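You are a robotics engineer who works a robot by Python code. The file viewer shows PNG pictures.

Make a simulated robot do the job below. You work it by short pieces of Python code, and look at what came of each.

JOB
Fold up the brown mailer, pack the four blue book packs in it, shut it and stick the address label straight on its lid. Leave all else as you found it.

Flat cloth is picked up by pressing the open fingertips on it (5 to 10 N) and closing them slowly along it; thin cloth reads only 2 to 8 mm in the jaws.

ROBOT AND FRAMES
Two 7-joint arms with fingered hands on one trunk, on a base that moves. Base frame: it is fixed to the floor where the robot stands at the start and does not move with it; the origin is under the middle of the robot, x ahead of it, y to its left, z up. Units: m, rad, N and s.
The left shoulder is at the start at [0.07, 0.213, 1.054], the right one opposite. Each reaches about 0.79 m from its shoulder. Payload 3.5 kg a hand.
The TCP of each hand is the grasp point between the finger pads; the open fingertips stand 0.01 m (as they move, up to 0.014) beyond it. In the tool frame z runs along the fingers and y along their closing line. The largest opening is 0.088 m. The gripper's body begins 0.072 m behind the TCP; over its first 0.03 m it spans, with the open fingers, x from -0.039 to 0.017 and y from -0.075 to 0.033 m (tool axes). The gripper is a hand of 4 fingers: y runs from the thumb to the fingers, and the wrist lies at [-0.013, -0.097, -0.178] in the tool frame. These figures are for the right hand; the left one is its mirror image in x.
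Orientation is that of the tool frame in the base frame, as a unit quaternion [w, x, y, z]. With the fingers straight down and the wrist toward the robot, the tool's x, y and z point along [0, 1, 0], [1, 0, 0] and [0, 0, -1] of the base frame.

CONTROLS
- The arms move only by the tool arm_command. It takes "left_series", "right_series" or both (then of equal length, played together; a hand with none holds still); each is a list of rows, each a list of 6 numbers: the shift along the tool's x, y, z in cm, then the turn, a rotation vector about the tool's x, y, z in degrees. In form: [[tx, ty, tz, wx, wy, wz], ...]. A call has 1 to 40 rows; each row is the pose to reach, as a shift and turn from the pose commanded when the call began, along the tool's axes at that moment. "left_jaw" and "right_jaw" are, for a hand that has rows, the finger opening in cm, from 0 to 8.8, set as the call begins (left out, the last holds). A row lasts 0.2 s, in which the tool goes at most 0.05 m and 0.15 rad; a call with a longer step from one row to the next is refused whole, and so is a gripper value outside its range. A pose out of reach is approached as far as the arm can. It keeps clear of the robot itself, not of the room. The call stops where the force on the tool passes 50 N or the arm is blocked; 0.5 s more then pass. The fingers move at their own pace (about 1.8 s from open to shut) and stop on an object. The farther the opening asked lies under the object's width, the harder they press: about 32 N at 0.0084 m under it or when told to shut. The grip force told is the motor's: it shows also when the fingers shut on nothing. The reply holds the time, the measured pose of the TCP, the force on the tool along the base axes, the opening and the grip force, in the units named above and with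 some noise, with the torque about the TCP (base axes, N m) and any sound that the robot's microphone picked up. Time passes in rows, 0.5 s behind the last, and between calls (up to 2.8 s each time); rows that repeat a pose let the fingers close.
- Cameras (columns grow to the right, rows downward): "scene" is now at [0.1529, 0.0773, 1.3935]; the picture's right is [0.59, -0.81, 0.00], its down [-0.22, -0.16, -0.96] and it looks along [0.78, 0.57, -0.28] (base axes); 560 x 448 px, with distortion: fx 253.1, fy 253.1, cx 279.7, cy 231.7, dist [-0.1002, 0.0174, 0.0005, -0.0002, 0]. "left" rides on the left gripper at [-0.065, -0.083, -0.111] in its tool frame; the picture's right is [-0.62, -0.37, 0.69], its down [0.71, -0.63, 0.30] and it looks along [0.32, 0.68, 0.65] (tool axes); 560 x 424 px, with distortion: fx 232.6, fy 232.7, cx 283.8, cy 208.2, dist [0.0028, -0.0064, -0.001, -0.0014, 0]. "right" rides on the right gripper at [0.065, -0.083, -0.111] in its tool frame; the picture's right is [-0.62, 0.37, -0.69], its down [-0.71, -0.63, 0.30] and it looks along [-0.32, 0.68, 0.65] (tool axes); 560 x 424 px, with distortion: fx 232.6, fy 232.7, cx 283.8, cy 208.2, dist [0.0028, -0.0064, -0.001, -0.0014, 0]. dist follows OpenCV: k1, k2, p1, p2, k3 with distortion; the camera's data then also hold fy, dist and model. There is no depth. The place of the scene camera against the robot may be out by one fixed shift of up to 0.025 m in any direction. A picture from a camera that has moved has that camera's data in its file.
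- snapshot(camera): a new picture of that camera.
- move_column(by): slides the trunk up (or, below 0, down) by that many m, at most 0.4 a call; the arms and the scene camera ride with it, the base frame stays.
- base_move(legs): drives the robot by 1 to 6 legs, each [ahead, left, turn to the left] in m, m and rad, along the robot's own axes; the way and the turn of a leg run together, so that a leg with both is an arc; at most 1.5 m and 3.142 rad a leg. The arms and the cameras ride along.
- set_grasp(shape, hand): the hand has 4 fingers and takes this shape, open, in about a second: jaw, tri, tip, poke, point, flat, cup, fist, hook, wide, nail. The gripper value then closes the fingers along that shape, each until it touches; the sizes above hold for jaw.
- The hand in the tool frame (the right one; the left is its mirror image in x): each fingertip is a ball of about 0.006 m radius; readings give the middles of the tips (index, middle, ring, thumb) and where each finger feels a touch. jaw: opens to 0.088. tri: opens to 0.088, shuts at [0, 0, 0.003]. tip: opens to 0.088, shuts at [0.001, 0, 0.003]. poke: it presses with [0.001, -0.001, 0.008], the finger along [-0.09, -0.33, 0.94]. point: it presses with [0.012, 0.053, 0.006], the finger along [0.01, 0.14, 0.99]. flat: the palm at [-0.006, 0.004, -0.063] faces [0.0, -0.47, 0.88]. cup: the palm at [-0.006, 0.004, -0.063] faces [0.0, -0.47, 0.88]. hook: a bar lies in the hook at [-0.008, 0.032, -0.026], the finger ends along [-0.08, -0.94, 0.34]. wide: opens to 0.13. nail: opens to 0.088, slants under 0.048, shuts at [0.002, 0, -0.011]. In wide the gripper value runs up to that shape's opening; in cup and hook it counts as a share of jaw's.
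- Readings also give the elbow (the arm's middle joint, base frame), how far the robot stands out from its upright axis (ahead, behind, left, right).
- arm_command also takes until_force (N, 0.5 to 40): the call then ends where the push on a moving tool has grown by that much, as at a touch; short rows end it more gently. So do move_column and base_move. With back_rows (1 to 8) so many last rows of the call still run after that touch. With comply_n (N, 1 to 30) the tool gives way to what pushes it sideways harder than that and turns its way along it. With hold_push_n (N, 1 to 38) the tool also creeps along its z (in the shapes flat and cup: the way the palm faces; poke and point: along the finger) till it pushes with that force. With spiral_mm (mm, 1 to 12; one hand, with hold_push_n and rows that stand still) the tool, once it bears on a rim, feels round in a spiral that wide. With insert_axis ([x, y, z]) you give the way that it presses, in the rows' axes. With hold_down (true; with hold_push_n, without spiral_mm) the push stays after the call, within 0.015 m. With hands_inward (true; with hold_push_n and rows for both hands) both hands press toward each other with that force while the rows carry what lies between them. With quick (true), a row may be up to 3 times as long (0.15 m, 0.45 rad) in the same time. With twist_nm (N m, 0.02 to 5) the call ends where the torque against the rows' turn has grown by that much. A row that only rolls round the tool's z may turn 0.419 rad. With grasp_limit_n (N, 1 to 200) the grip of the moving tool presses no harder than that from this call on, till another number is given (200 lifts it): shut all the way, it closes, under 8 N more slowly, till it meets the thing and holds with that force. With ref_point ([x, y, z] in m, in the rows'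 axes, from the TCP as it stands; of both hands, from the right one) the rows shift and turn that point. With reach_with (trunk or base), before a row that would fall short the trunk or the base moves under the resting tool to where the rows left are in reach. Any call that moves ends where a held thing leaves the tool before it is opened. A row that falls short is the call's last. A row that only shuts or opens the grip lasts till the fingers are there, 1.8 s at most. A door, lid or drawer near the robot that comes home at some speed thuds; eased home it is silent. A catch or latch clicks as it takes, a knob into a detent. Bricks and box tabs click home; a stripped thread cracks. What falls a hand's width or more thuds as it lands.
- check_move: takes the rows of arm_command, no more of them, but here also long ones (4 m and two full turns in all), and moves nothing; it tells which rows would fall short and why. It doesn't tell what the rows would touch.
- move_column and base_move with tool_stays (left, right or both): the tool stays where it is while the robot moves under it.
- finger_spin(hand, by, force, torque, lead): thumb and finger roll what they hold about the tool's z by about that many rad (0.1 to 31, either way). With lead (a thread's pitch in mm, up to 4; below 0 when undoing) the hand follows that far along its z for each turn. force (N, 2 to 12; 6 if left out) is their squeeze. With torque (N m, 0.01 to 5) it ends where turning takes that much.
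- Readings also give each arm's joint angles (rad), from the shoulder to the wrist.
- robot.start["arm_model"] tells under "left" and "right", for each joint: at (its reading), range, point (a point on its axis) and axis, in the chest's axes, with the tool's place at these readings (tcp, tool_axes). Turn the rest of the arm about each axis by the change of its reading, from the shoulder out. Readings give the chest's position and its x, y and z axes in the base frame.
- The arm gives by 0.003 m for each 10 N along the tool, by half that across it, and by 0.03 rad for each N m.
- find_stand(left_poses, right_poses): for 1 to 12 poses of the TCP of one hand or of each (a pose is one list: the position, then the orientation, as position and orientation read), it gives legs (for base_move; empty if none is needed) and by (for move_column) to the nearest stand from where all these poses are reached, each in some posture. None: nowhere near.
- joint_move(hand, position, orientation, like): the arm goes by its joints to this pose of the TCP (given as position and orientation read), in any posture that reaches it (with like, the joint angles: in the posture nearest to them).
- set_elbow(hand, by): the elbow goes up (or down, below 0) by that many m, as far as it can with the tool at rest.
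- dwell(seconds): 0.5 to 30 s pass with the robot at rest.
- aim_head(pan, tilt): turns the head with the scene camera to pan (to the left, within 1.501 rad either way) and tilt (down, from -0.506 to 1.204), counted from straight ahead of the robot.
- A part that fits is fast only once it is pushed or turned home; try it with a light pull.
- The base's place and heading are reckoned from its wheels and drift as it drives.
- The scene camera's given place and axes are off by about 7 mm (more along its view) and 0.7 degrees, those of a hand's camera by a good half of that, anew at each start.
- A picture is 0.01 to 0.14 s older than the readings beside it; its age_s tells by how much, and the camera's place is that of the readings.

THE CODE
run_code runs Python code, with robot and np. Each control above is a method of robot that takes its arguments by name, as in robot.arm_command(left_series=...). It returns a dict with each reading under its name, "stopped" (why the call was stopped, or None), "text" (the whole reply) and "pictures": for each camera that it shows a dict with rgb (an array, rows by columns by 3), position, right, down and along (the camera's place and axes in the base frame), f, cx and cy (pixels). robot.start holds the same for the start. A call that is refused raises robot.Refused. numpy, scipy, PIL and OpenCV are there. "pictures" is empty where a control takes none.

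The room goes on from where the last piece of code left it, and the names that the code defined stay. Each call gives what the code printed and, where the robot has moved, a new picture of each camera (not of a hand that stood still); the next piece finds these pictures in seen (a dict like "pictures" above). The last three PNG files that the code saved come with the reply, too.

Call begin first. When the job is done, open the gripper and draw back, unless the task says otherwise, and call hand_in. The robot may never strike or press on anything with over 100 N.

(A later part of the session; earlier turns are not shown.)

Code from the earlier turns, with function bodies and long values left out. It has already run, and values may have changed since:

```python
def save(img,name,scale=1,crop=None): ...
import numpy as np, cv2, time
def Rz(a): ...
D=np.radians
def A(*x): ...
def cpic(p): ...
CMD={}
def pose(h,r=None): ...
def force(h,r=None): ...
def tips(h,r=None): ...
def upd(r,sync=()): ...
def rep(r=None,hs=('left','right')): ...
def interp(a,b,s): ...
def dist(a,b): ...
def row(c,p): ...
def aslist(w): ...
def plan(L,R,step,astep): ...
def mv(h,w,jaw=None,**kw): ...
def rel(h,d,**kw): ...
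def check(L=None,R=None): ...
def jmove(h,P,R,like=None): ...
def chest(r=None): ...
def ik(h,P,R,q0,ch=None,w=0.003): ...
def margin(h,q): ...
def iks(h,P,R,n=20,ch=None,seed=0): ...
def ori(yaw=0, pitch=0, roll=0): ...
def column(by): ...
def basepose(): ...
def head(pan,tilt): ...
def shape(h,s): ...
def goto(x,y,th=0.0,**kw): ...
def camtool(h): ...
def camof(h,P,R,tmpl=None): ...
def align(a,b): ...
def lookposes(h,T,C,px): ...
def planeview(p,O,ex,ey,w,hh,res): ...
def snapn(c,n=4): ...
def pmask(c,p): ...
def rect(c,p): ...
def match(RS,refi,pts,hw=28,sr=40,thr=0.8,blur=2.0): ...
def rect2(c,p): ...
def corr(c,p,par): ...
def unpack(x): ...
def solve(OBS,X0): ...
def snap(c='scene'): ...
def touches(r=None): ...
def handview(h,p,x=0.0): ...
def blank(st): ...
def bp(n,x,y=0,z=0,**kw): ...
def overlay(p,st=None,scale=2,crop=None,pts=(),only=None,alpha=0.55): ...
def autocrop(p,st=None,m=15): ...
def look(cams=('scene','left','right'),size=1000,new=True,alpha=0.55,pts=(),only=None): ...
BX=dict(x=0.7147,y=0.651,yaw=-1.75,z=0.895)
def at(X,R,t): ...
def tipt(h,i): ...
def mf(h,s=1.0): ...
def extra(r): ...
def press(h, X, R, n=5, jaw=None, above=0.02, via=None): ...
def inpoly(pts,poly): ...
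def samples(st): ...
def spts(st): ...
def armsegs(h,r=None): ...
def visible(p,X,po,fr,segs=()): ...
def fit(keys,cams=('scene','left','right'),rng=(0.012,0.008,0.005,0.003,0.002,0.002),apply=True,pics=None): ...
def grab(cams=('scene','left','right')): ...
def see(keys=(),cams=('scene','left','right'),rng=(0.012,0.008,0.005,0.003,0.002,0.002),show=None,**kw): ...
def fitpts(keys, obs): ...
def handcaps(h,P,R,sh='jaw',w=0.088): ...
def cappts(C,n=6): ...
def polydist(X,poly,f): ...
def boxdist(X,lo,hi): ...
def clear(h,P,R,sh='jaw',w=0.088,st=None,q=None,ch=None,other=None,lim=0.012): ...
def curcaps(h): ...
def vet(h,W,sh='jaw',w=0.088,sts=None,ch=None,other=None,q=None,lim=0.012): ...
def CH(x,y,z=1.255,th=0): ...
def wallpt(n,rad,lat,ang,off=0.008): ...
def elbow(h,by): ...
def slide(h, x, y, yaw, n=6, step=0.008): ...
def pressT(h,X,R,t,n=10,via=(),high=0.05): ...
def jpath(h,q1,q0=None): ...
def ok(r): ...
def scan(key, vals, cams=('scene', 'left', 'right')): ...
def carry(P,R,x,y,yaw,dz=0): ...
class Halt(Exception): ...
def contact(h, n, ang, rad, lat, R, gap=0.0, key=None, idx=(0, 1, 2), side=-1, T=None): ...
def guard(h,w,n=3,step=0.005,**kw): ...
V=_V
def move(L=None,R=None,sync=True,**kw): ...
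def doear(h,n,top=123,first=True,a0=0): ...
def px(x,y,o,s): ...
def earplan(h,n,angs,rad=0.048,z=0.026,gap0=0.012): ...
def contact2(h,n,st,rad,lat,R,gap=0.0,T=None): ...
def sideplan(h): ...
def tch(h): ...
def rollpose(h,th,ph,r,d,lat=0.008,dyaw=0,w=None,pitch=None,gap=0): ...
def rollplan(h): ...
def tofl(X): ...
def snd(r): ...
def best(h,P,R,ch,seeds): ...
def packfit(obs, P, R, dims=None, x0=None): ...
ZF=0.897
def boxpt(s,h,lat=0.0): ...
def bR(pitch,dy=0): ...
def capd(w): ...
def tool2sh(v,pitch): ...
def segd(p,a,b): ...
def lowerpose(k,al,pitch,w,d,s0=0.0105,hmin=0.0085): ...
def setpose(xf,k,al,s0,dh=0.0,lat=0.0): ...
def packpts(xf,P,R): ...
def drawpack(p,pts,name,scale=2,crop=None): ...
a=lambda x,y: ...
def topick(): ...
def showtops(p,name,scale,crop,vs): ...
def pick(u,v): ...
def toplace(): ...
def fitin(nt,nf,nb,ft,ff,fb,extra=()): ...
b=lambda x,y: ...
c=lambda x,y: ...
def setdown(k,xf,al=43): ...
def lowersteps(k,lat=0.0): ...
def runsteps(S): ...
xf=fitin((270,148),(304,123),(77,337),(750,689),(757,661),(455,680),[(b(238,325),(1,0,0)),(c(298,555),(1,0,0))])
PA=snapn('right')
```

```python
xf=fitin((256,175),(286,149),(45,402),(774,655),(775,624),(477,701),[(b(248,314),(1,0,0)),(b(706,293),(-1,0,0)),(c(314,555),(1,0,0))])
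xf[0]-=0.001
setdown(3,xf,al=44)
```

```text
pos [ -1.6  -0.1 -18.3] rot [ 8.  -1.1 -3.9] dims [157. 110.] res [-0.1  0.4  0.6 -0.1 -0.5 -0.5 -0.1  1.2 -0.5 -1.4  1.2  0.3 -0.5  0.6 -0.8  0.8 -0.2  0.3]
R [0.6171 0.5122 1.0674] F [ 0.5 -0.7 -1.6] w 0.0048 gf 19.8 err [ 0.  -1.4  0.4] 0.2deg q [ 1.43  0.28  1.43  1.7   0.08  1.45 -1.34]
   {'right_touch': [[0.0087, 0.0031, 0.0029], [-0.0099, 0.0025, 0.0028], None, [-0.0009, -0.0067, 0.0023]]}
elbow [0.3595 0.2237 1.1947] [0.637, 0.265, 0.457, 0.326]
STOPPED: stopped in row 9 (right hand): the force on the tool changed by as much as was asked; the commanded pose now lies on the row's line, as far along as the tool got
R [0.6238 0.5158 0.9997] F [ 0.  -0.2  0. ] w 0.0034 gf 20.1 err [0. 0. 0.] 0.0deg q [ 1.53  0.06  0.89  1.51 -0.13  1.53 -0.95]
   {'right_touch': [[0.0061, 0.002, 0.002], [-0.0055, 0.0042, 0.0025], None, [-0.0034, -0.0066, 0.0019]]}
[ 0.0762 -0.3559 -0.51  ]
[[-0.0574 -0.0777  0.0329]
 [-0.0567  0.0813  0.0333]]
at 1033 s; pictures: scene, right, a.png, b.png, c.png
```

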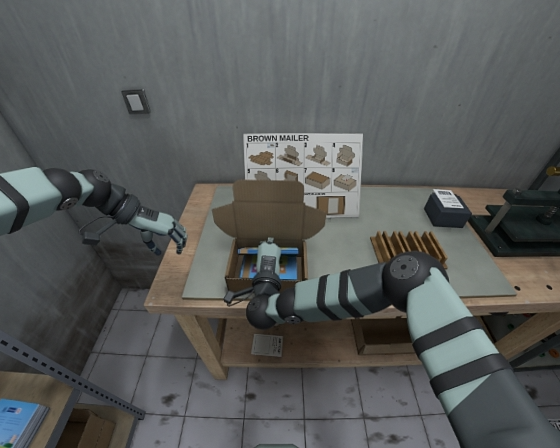

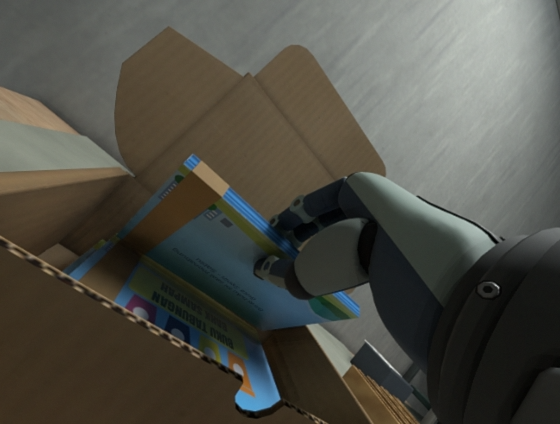

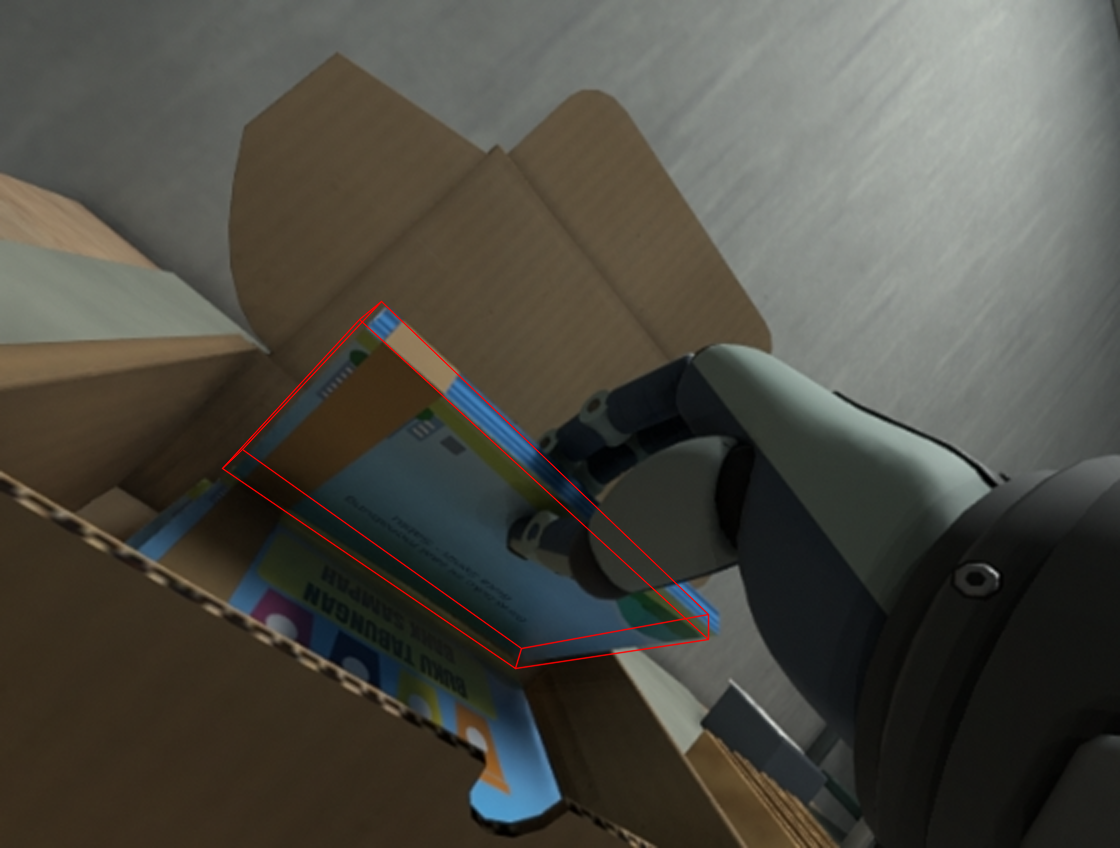

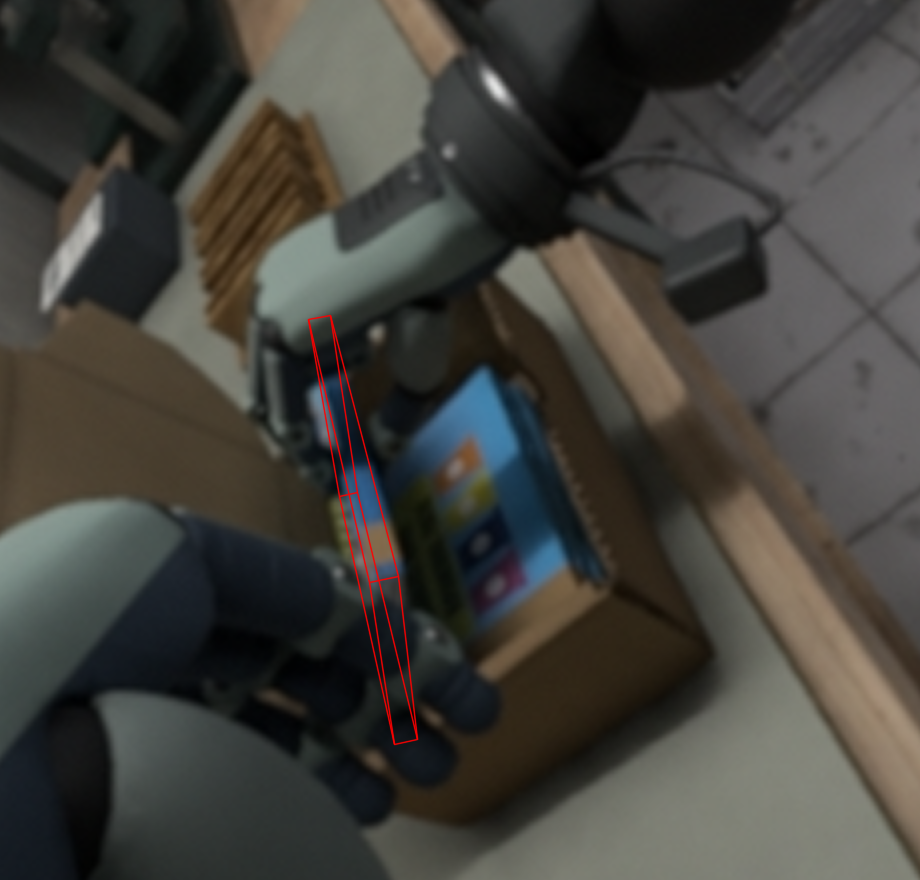

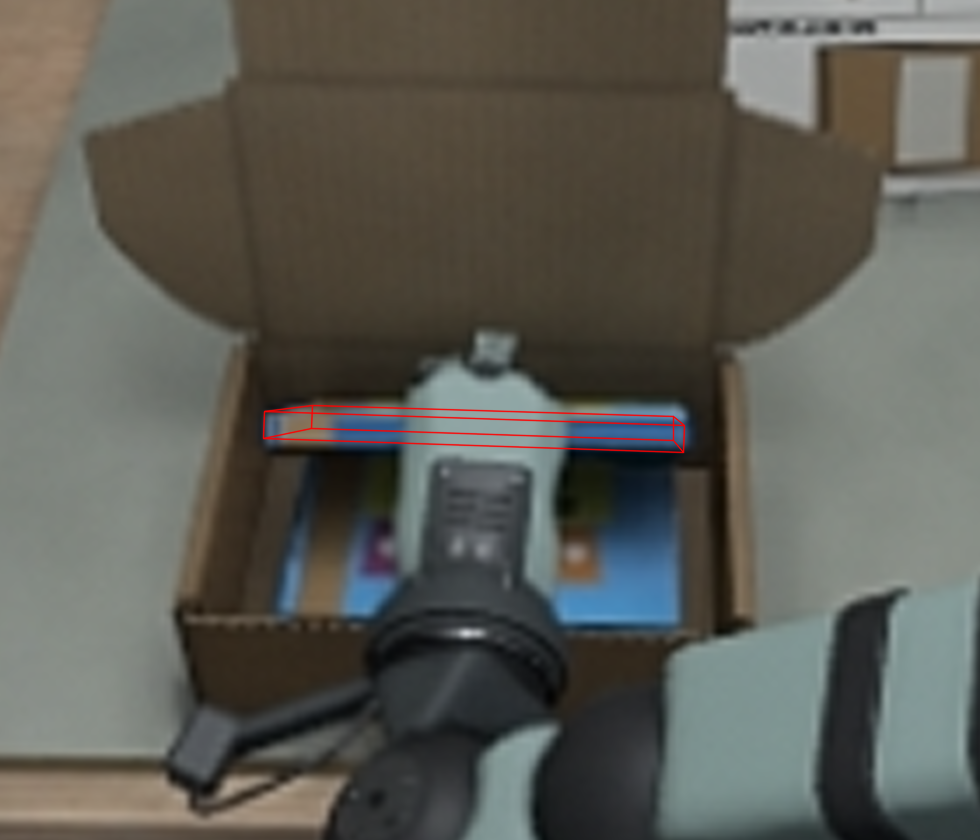

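```python
runsteps(lowersteps(3,lat=-0.002))
P,R=CMD['right']
mv('right',[(P+A(0,0,0.08),R)],step=0.02,quiet=True,hold=1)
PT1=snapn('right')
move(R=[(A(0.58,0.46,1.08),ori(25,20)),(A(0.54,0.33,1.09),ori(65,10))],rj=3.4,step=0.03,astep=0.12,hold=1)
see(('x','y','yaw','B','F'))
save(PT1['rgb'],'a.png',2)
ex=Rz(D(BX['yaw']))@A(0,1,0); ey=Rz(D(BX['yaw']))@A(1,0,0)
O=A(BX['x'],BX['y'],ZF+0.043)-0.13*ex-0.09*ey
save(planeview(V['scene'],O,ex,ey,0.26,0.18,0.00025),'b.png')
save(V['left']['rgb'],'c.png',4,crop=(170,50,400,270))
```

```text
al 46 w 0.011 F [ 0.1 -0.4 -0.8] touch [None, None, None, [-0.0029, -0.0083, 0.0019]] [] 
al 48 w 0.023 F [0.3 0.1 0.7] touch [None, None, None, [0.0017, -0.014, 0.0007]] [] 
al 50 w 0.029 F [-0.2  0.2  0.2] touch [None, None, None, [0.0011, -0.0162, 0.0012]] [] 
al 52 w 0.032 F [-0.2 -1.1 -0.4] touch [None, None, None, [0.0005, -0.0227, -0.0161]] [] 
al 54 w 0.036 F [-0.9 -0.5  0.3] touch [None, None, None, [0.0, -0.0244, -0.0159]] [] 
al 56 w 0.042 F [-0.3  0.6 -0.1] touch [None, None, None, [0.0001, -0.0283, -0.0159]] [] 
al 58 w 0.049 F [-0.9 -0.6  0.4] touch [None, None, None, [-0.0001, -0.0282, -0.0168]] [] 
al 61 w 0.052 F [-0.3  0.3 -0.2] touch [None, None, None, [-0.0002, -0.0312, -0.0182]] [] 
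al 63 w 0.057 F [-0.7 -0.2 -0.3] touch [None, None, None, [0.0015, -0.0343, -0.0171]] [] 
al 65 w 0.066 F [-1.  -0.2  0.1] touch [None, None, None, [0.0002, -0.0343, -0.0165]] [] 
al 68 w 0.069 F [-1.9 -0.7  0. ] touch [None, None, None, [0.0007, -0.0348, -0.0161]] [] 
al 70 w 0.073 F [-1.1  0.1 -1.6] touch [None, None, None, [0.0005, -0.0365, -0.0157]] [] 
al 72 w 0.079 F [-2.3  0.5  0.8] touch [None, None, None, [0.0008, -0.036, -0.015]] [] 
al 75 w 0.081 F [-0.6 -1.1  0.6] touch [None, None, None, [0.0008, -0.0373, -0.0159]] [] 
al 77 w 0.083 F [-1.7 -0.4  0.2] touch [None, None, None, [0.0024, -0.0398, -0.0163]] [] 
al 80 w 0.082 F [-0.   0.2 -0.6] touch None [] 
al 83 w 0.082 F [-0.   0.1  1.3] touch None [] 
R [0.5413 0.3284 1.0924] F [0.3 0.2 0.2] w 0.0339 gf 0.0 err [ 1.3 -1.6  2.4] 0.7deg q [ 1.35  0.84  2.2   1.56  1.29 -0.2  -1.97]
fit {'x': 0.6258, 'y': 0.5124, 'yaw': 177.9, 'B': 86.3, 'F': 89.2}
a scene crop (195, 163, 341, 308) scale 6
b left crop (92, 97, 364, 292) scale 3
c right crop (154, 105, 423, 302) scale 4
at 1049 s; pictures: scene, right, a.png, b.png, c.png
```

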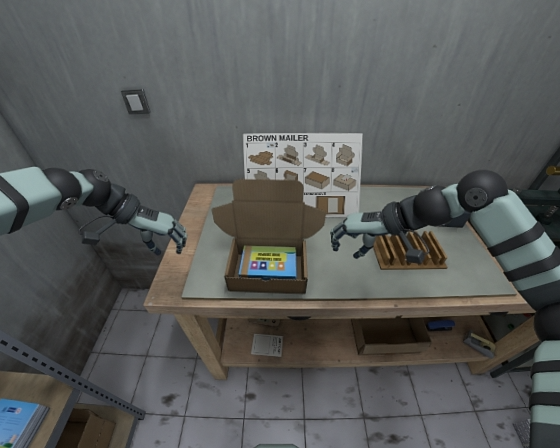

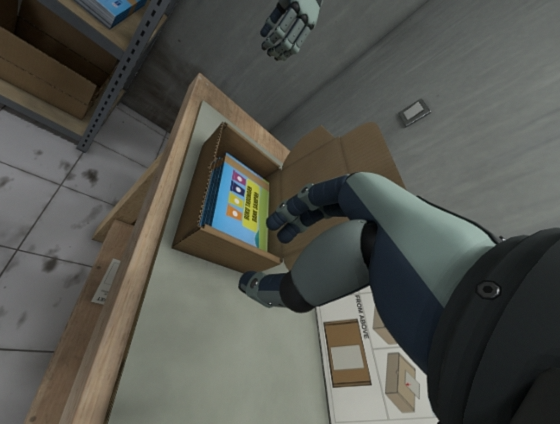

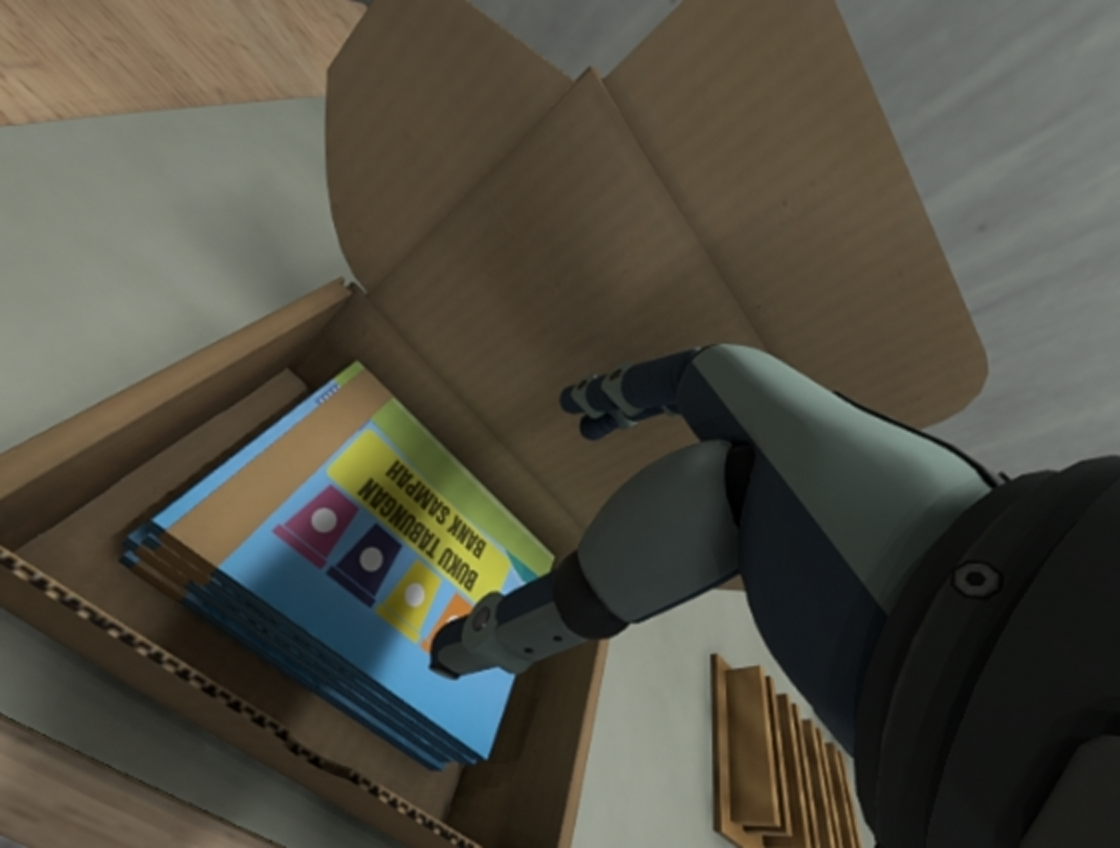

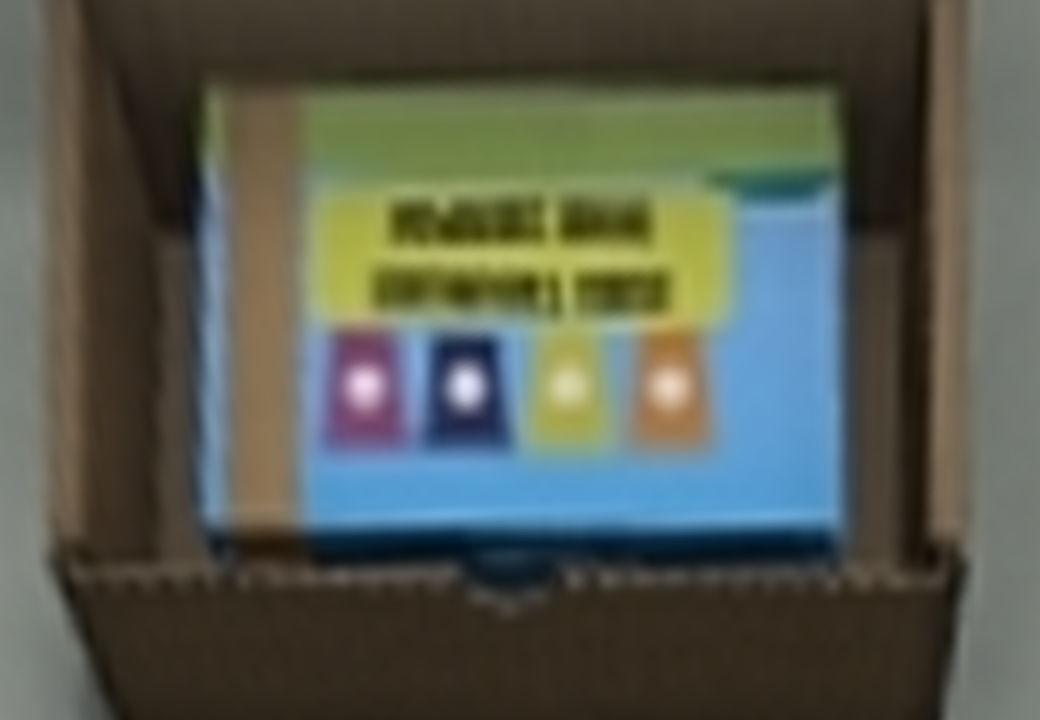

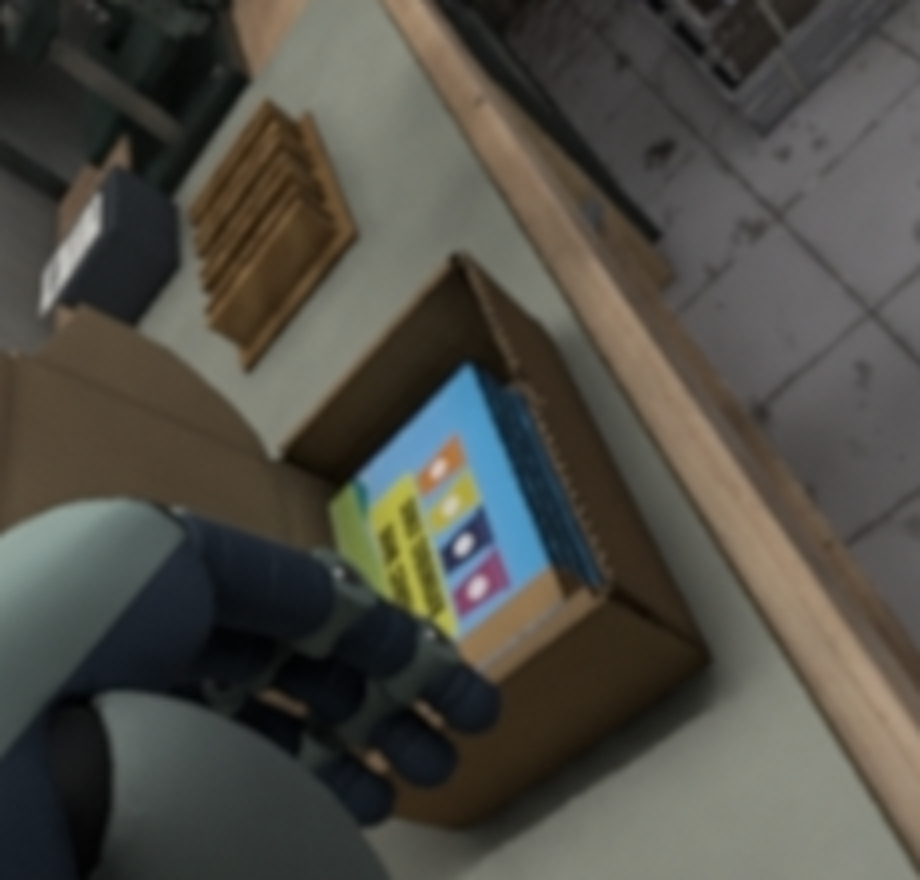

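```python
Bk=blank(BX)
print(type(Bk), list(Bk.keys()))
for k in ('L','T','Wa','Wb'):
    print(k, Bk[k] if not hasattr(Bk[k],'shape') else np.round([tofl(x) for x in Bk[k]],4).tolist())
for k in ('Wa','Wb','T','L'):
    print(k,[np.round(tofl(bp(k,*a)),4).tolist() for a in ((0,0,0),(0.05,0,0),(0,0.05,0),(0,0,0.05))])
print(np.round(tofl(bp('Wa',0.05,0,0,Wa=90)),4),np.round(tofl(bp('T',0.05,0,0,T=90)),4))
print(BX)
```

```text
Traceback (most recent call last):
  File "code129", line 2, in <module>
    print(type(Bk), list(Bk.keys()))
                         ^^^^^^^
AttributeError: 'tuple' object has no attribute 'keys'
at 1049 s; pictures: none, as the robot has not moved
```

```python
print([type(x) for x in Bk]); 
for part in Bk:
    if isinstance(part,dict):
        for k in ('L','T','Wa','Wb','Sa','Oa','Ia','F'):
            if k in part:
                v=part[k]
                try: print(k, np.round([tofl(x) for x in v],4).tolist())
                except Exception as e: print(k,'frame')
for k in ('Wa','Wb','T','L'):
    print(k,[np.round(tofl(bp(k,*a)),4).tolist() for a in ((0,0,0),(0.05,0,0),(0,0.05,0),(0,0,0.05))])
print(np.round(tofl(bp('Wa',0.05,0,0,Wa=90)),4),np.round(tofl(bp('T',0.05,0,0,T=90)),4))
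print(BX)
```

```text
[<class 'dict'>, <class 'dict'>]
L [[-0.0731, 0.0975, 0.0709], [-0.0822, 0.0975, 0.2065], [-0.0822, -0.0975, 0.2065], [-0.0731, -0.0975, 0.0709]]
T [[-0.0822, 0.093, 0.2065], [-0.0852, 0.093, 0.2524], [-0.086, 0.087, 0.2644], [-0.0864, 0.075, 0.2699], [-0.0864, -0.075, 0.2699], [-0.086, -0.087, 0.2644], [-0.0852, -0.093, 0.2524], [-0.0822, -0.093, 0.2065]]
Wa [[-0.0733, 0.0975, 0.0738], [-0.0734, 0.1095, 0.0758], [-0.074, 0.1225, 0.0848], [-0.0752, 0.1395, 0.1018], [-0.0766, 0.1535, 0.1227], [-0.0776, 0.1595, 0.1387], [-0.0803, 0.1595, 0.1786], [-0.0817, 0.0975, 0.1996]]
Wb [[-0.0733, -0.0975, 0.0738], [-0.0734, -0.1095, 0.0758], [-0.074, -0.1225, 0.0848], [-0.0752, -0.1395, 0.1018], [-0.0766, -0.1535, 0.1227], [-0.0776, -0.1595, 0.1387], [-0.0803, -0.1595, 0.1786], [-0.0817, -0.0975, 0.1996]]
Sa [[0.0655, 0.108, 0.071], [0.0655, 0.102, 0.071], [-0.0655, 0.102, 0.071], [-0.0655, 0.108, 0.071]]
Oa [[0.0705, 0.108, 0.0], [0.0705, 0.108, 0.071], [-0.0705, 0.108, 0.071], [-0.0705, 0.108, 0.0]]
Ia [[0.0655, 0.102, 0.071], [0.0655, 0.102, 0.002], [0.047, 0.102, 0.002], [0.046, 0.102, -0.001], [0.027, 0.102, -0.001], [0.026, 0.102, 0.002], [-0.026, 0.102, 0.002], [-0.027, 0.102, -0.001], [-0.046, 0.102, -0.001], [-0.047, 0.102, 0.002], [-0.0655, 0.102, 0.002], [-0.0655, 0.102, 0.071]]
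F [[0.0685, -0.1055, 0.0], [0.0695, -0.1055, 0.07], [0.0695, -0.011, 0.07], [0.0694, 0.0, 0.06], [0.0695, 0.011, 0.07], [0.0695, 0.1055, 0.07], [0.0685, 0.1055, 0.0]]
L frame
T frame
Wa frame
Wb frame
Sa frame
Oa frame
Ia frame
F frame
Wa [[-0.0731, 0.0975, 0.0709], [-0.0731, 0.1475, 0.0709], [-0.0764, 0.0975, 0.1207], [-0.0232, 0.0975, 0.0742]]
Wb [[-0.0731, -0.0975, 0.0709], [-0.0731, -0.1475, 0.0709], [-0.0698, -0.0975, 0.021], [-0.0232, -0.0975, 0.0742]]
T [[-0.0822, 0.0, 0.2065], [-0.0855, 0.0, 0.2564], [-0.0822, -0.05, 0.2065], [-0.0323, -0.0, 0.2099]]
L [[-0.0731, 0.0, 0.0709], [-0.0764, -0.0, 0.1207], [-0.0731, -0.05, 0.0709], [-0.0232, -0.0, 0.0742]]
[-0.0232  0.0975  0.0742] [-0.0323 -0.      0.2099]
{'x': 0.6257683052847578, 'y': 0.5123856103746931, 'yaw': 177.88300311527848, 'z': 0.895, 'Ib': 180, 'Ob': 90, 'Ia': 180, 'Oa': 90, 'B': 86.28090240920326, 'L': -0.0971200971056841, 'T': 0, 'F': 89.17461093072275, 'Bb': 88.51358358013015, 'Fb': 92.59272640969766, 'Ba': 90.58462211000545, 'Fa': 93.97884466586667}
at 1049 s; pictures: none, as the robot has not moved
```

```python
def tuckpose(L,T,pitch,r=0.049,lat=-0.02,dy=0):
    X=bp('T',r,lat,0,L=L,T=T); R=bR(pitch,dy)
    return at(X,R,A(0,-0.001,0.003))
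TS=[(0,0,10),(10,4,20),(20,9,30),(16,25,40),(10,45,50),(5,65,60),(0,85,70),(-3,106,80)]
TP=[tuckpose(*s) for s in TS]
for bx,by in ((0.0,0.494),(0.05,0.52),(0.05,0.58),(0.10,0.56)):
    ch=CH(bx,by,1.25,0); q=np.array([1.7,0.3,1.3,1.2,0.3,1.0,-1.2]); out=[]
    for P,R in [(TP[0][0]+A(-0.005,0,0.035),TP[0][1])]+TP:
        q,e=ik('right',P,R,q,ch=ch); out.append('%s%.2f'%('' if e<1e-3 else 'NO',margin('right',q)))
    print(bx,by,out,np.round(q,2))
for p in TP: print(np.round(p[0],3))
```

```text
0.0 0.494 ['0.23', '0.26', '0.30', '0.28', '0.56', '0.64', '0.51', '0.37', '0.24'] [ 1.68 -0.16  0.59  1.29  0.36  1.7  -0.26]
0.05 0.52 ['0.13', '0.19', '0.12', '0.02', '0.02', '0.02', 'NO0.02', 'NO0.02', '0.02'] [1.57 0.02 0.92 1.48 1.06 1.99 0.15]
0.05 0.58 ['0.16', '0.23', '0.19', '0.07', '0.05', '0.12', '0.17', '0.13', '0.02'] [1.67 0.13 0.76 1.63 0.91 1.99 0.15]
0.1 0.56 ['0.08', '0.14', '0.05', '0.02', '0.02', 'NO0.02', 'NO0.02', 'NO0.02', 'NO0.02'] [ 2.02 -0.38  0.33  1.78  1.45  1.2   1.21]
[0.711 0.489 1.154]
[0.674 0.491 1.152]
[0.638 0.492 1.144]
[0.638 0.492 1.141]
[0.643 0.492 1.134]
[0.648 0.492 1.124]
[0.656 0.491 1.111]
[0.663 0.491 1.095]
at 1049 s; pictures: none, as the robot has not moved
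```

```python
shape('right','jaw')
Wt=[(A(0.56,0.40,1.17),ori(35,15)),(A(0.62,0.47,1.215),ori(10,12)),(TP[0][0]+A(-0.006,0,0.04),TP[0][1])]
vet('right',Wt+[TP[0]],'jaw',w=0.035)
print(check(R=Wt+TP))
r=mv('right',Wt,jaw=3.5,step=0.03,astep=0.1,hold=2)
see(('L','T'))
```

```text
0 [0.56 0.4  1.17] ok [ 1.5  0.7  2.2  1.8  1.3  0.3 -1.2] m0.13 {}
1 [0.62  0.47  1.215] ok [ 1.9  0.2  1.9  1.3  1.4  0.5 -0.8] m0.02 {}
2 [0.705 0.489 1.194] ok [ 1.8 -0.2  2.   0.3  1.1  0.6 -1.3] m0.20 {}
3 [0.711 0.489 1.154] ok [ 1.8 -0.1  1.9  0.4  1.1  0.7 -1.2] m0.25 {}
every row is in reach
right fingertips at the last pose, as now bent (base frame): [[0.399, 0.734, 1.141], [0.405, 0.722, 1.143], [0.408, 0.708, 1.137], [0.385, 0.723, 1.046]]
{'stopped': None, 'text': 'every row is in reach\nright fingertips at the last pose, as now bent (base frame): [[0.399, 0.734, 1.141], [0.405, 0.722, 1.143], [0.408, 0.708, 1.137], [0.385, 0.723, 1.046]]', 'every row is in reach': '', 'right fingertips at the last pose, as now bent (base frame)': [[0.399, 0.734, 1.141], [0.405, 0.722, 1.143], [0.408, 0.708, 1.137], [0.385, 0.723, 1.046]], 'pictures': {}}
R [0.7049 0.4937 1.1949] F [ 0.1 -0.5  0.1] w 0.0357 gf 0.0 err [0.4 4.5 1.3] 0.5deg q [ 1.97 -0.3   1.17  0.3   1.12 -0.08 -0.84]
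fit {'L': -0.6, 'T': -0.7}
a scene crop (196, 163, 341, 309) scale 6
b left crop (91, 96, 364, 292) scale 3
c right crop (0, 121, 308, 424) scale 3
at 1054 s; pictures: scene, right, a.png, b.png, c.png
```

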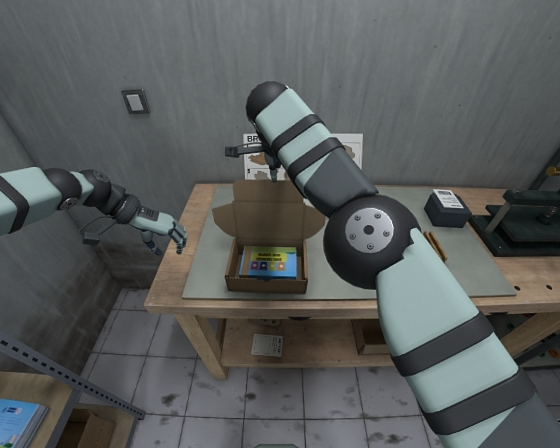

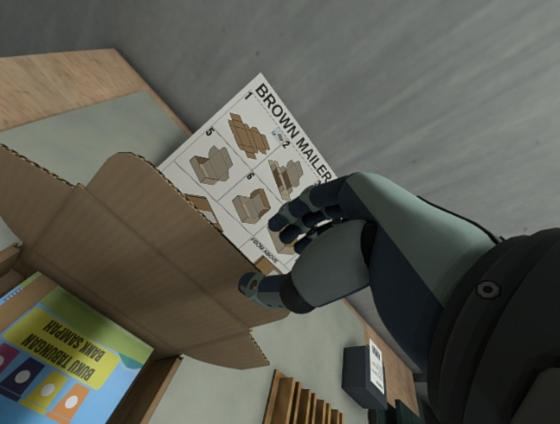

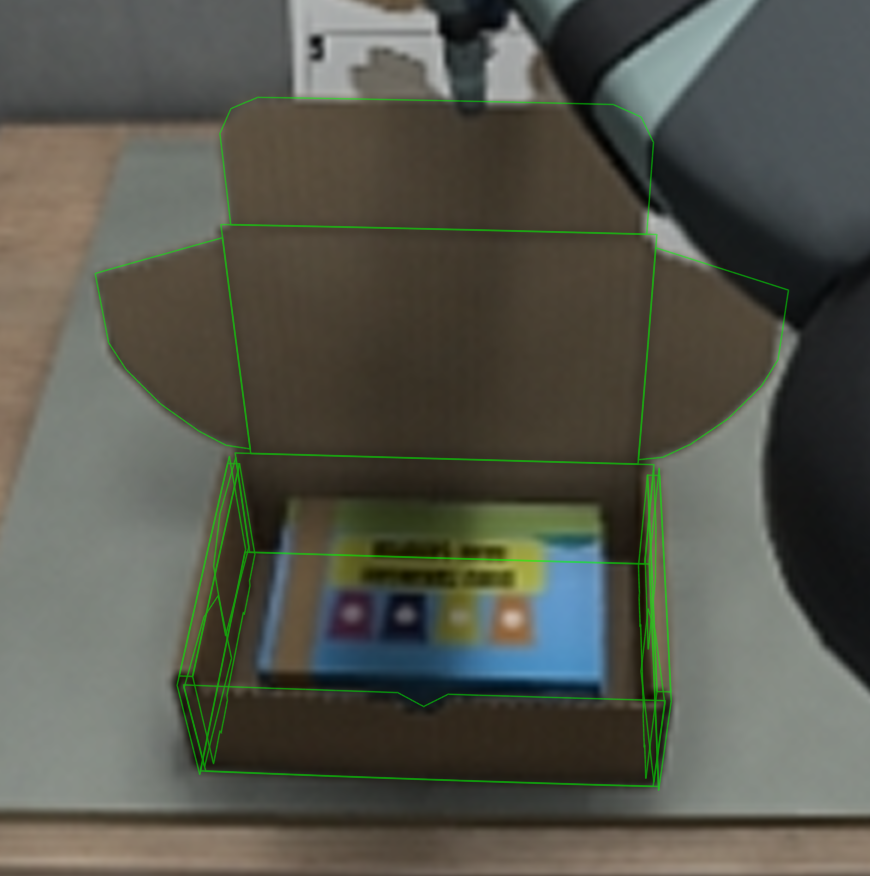

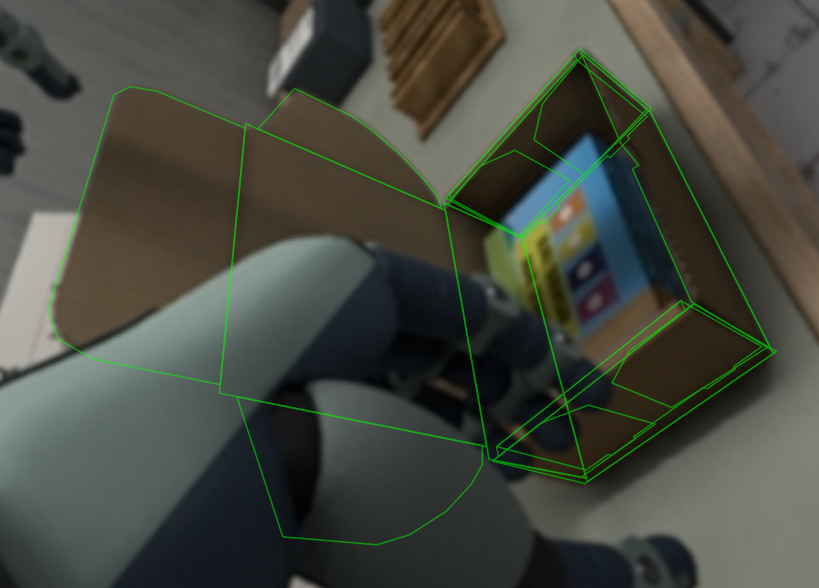

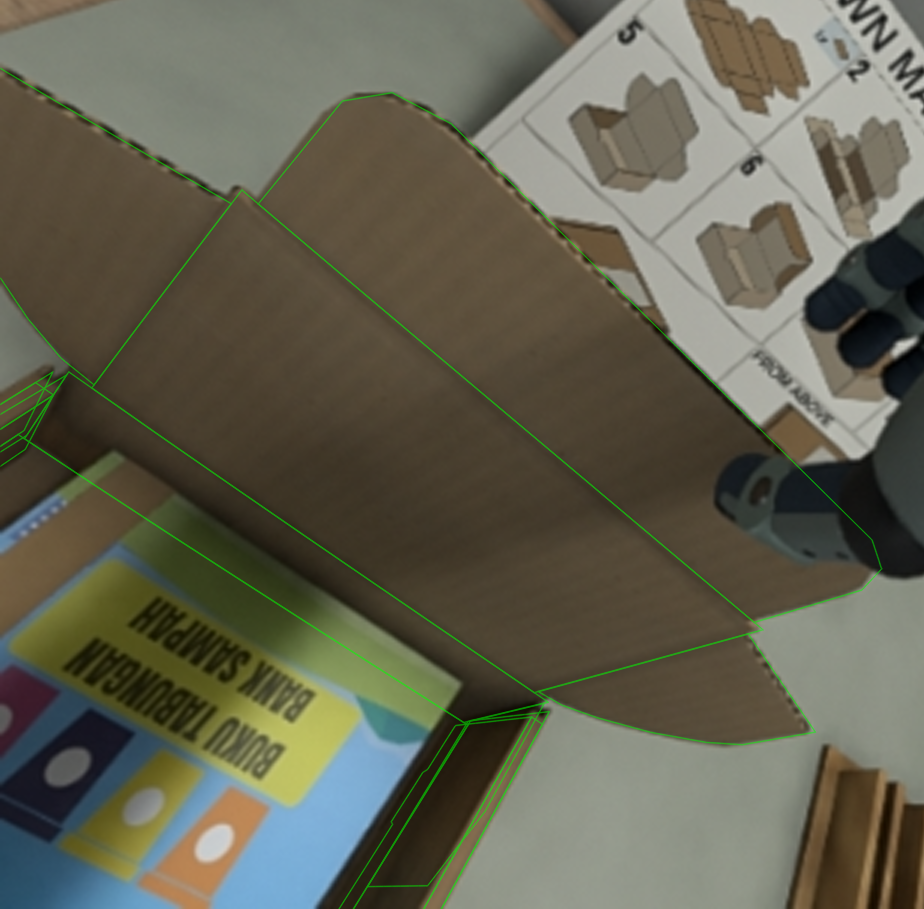

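```python
TS=[(0,0,18),(10,4,24),(20,9,32),(17,24,42),(11,45,52),(5,65,62),(0,85,71),(-3,106,80)]
TP=[tuckpose(*s) for s in TS]
r=guard('right',TP[0],n=3,step=0.006,quiet=True)
r=mv('right',TP[0],hold=1,quiet=True)
r=mv('right',TP[0],jaw=0,hold=5,grasp_limit_n=22)
for i in (1,2,3):
    r=mv('right',TP[i],step=0.005,astep=0.04,hold=1,sync=False)
    if np.linalg.norm(force('right'))>14: break
print(mf('right',0.5))
BX['L'],BX['T']=TS[i][:2]
see(('L','T'),cams=('scene','left'))
```

```text
R [0.7107 0.4887 1.153 ] F [-0.2  1.6 -0.1] w 0.0 gf 21.1 err [ 0.6 -0.6 -0.6] 0.2deg q [ 1.92 -0.02  1.31  0.89  1.02  0.36 -0.64]
   {'right_touch': [[0.0061, 0.0023, -0.0105], [-0.0092, -0.0015, 0.0029], [-0.0231, -0.0007, -0.0005], [-0.0003, -0.0056, 0.0055]]}
R [0.6754 0.4892 1.1512] F [0.9 0.  0.5] w 0.0 gf 21.6 err [ 1.2 -1.4 -1.2] 0.4deg q [ 1.95  0.09  1.32  1.25  1.09  0.57 -0.42]
   {'right_touch': [[0.0035, 0.0001, 0.0025], [-0.0066, -0.0008, 0.0018], [-0.0231, -0.0015, -0.0023], [0.0002, -0.0039, 0.0032]]}
R [0.6402 0.4937 1.1455] F [0.8 3.1 5.4] w 0.0 gf 21.8 err [1.8 1.8 1.7] 0.4deg q [ 1.94  0.13  1.32  1.53  1.19  0.83 -0.18]
   {'right_touch': [[0.0052, 0.0, 0.0028], [-0.007, -0.0013, 0.0019], [-0.0233, -0.0018, -0.0026], [0.0009, -0.0033, 0.0031]]}
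R [0.6348 0.494  1.1434] F [-1.9  3.   8.6] w 0.0 gf 22.2 err [-1.2  2.   3.3] 0.3deg q [ 1.91  0.11  1.25  1.61  1.21  1.06 -0.07]
   {'right_touch': [[0.0061, 0.0002, 0.002], [-0.0073, -0.001, 0.0026], [-0.0225, -0.0006, -0.0021], [0.0008, -0.0025, 0.0031]]}
[-1.5644  3.9683  8.9   ]
fit {'L': 15.1, 'T': 21.3}
a scene crop (194, 185, 343, 309) scale 6
b left crop (128, 76, 362, 284) scale 4
at 1066 s; pictures: scene, right, a.png, b.png
```

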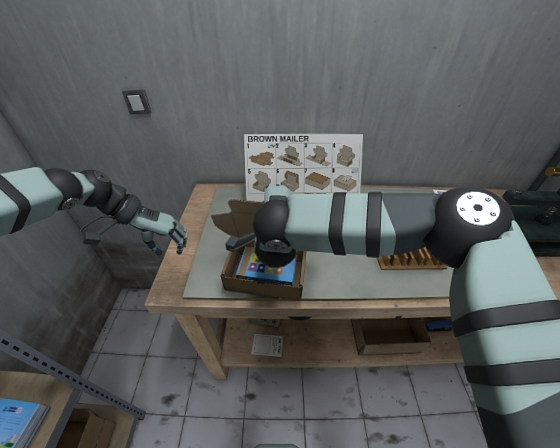

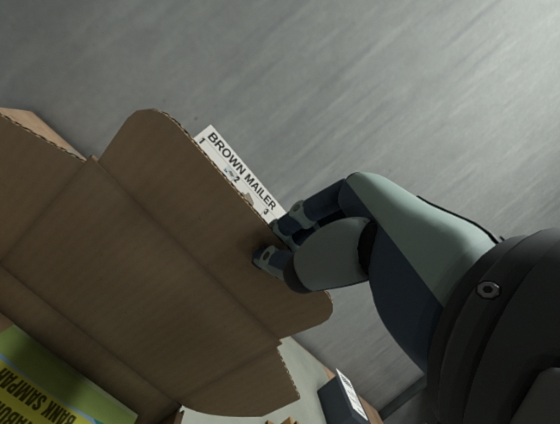

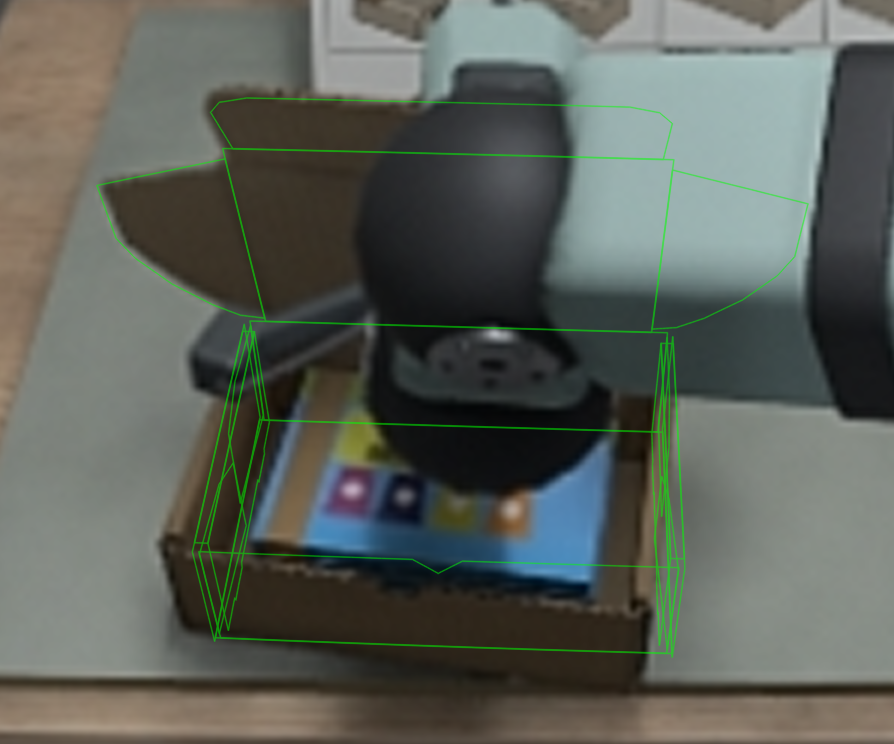

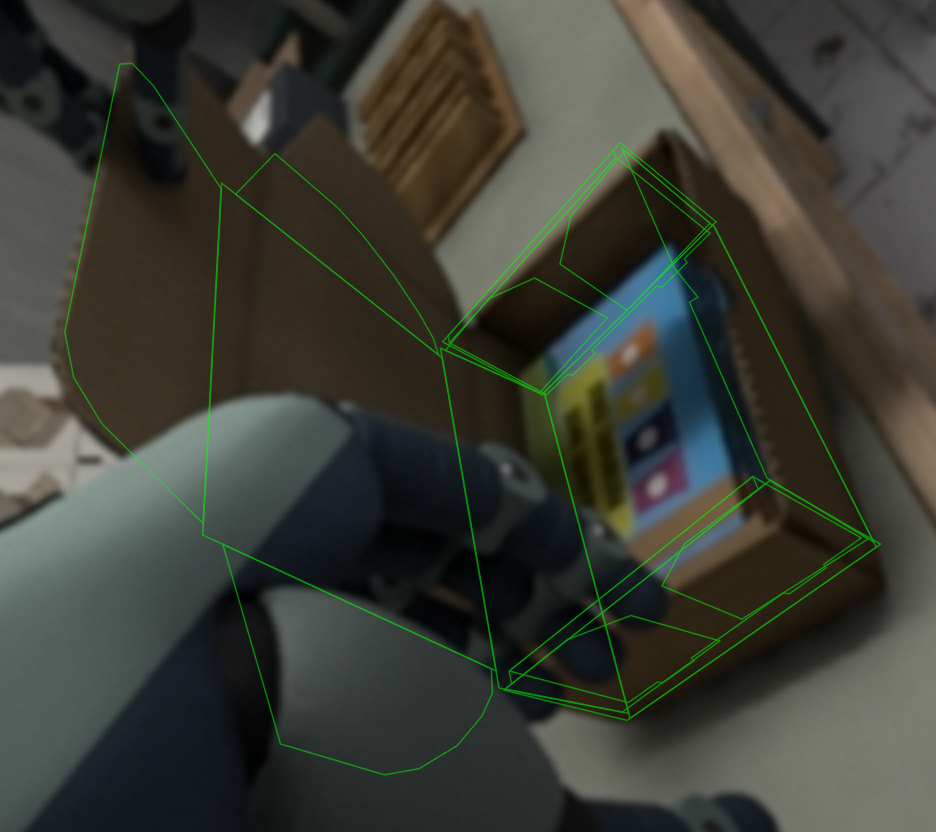

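```python
BX.update(x=0.612,y=0.519,yaw=172.5,L=10,T=25)
see(('x','y','yaw','L','T'))
print(BX)
P,R=pose('right')
Fr=blank(BX)[1]['T']
O=bp('T',0,0,0); ex=bp('T',1,0,0)-O; ey=bp('T',0,1,0)-O; ez=bp('T',0,0,1)-O
print(np.round([[ (t-O)@ex,(t-O)@ey,(t-O)@ez] for t in tips('right')],4))
```

```text
fit {'x': 0.6145, 'y': 0.5204, 'yaw': 171.1, 'L': 17.2, 'T': 10.5}
a scene crop (194, 184, 343, 316) scale 6
b left crop (124, 66, 365, 285) scale 4
c right crop (0, 88, 350, 424) scale 3
{'x': 0.6145477466164218, 'y': 0.5204000662841919, 'yaw': 171.12662040220832, 'z': 0.895, 'Ib': 180, 'Ob': 90, 'Ia': 180, 'Oa': 90, 'B': 86.28090240920326, 'L': 17.247600013957868, 'T': 10.521775412820018, 'F': 89.17461093072275, 'Bb': 88.51358358013015, 'Fb': 92.59272640969766, 'Ba': 90.58462211000545, 'Fa': 93.97884466586667}
[[ 0.0466 -0.0164 -0.0067]
 [ 0.0465 -0.0305 -0.0073]
 [ 0.0487 -0.0453 -0.0083]
 [ 0.0445 -0.0224  0.0021]]
at 1066 s; pictures: a.png, b.png, c.png
```

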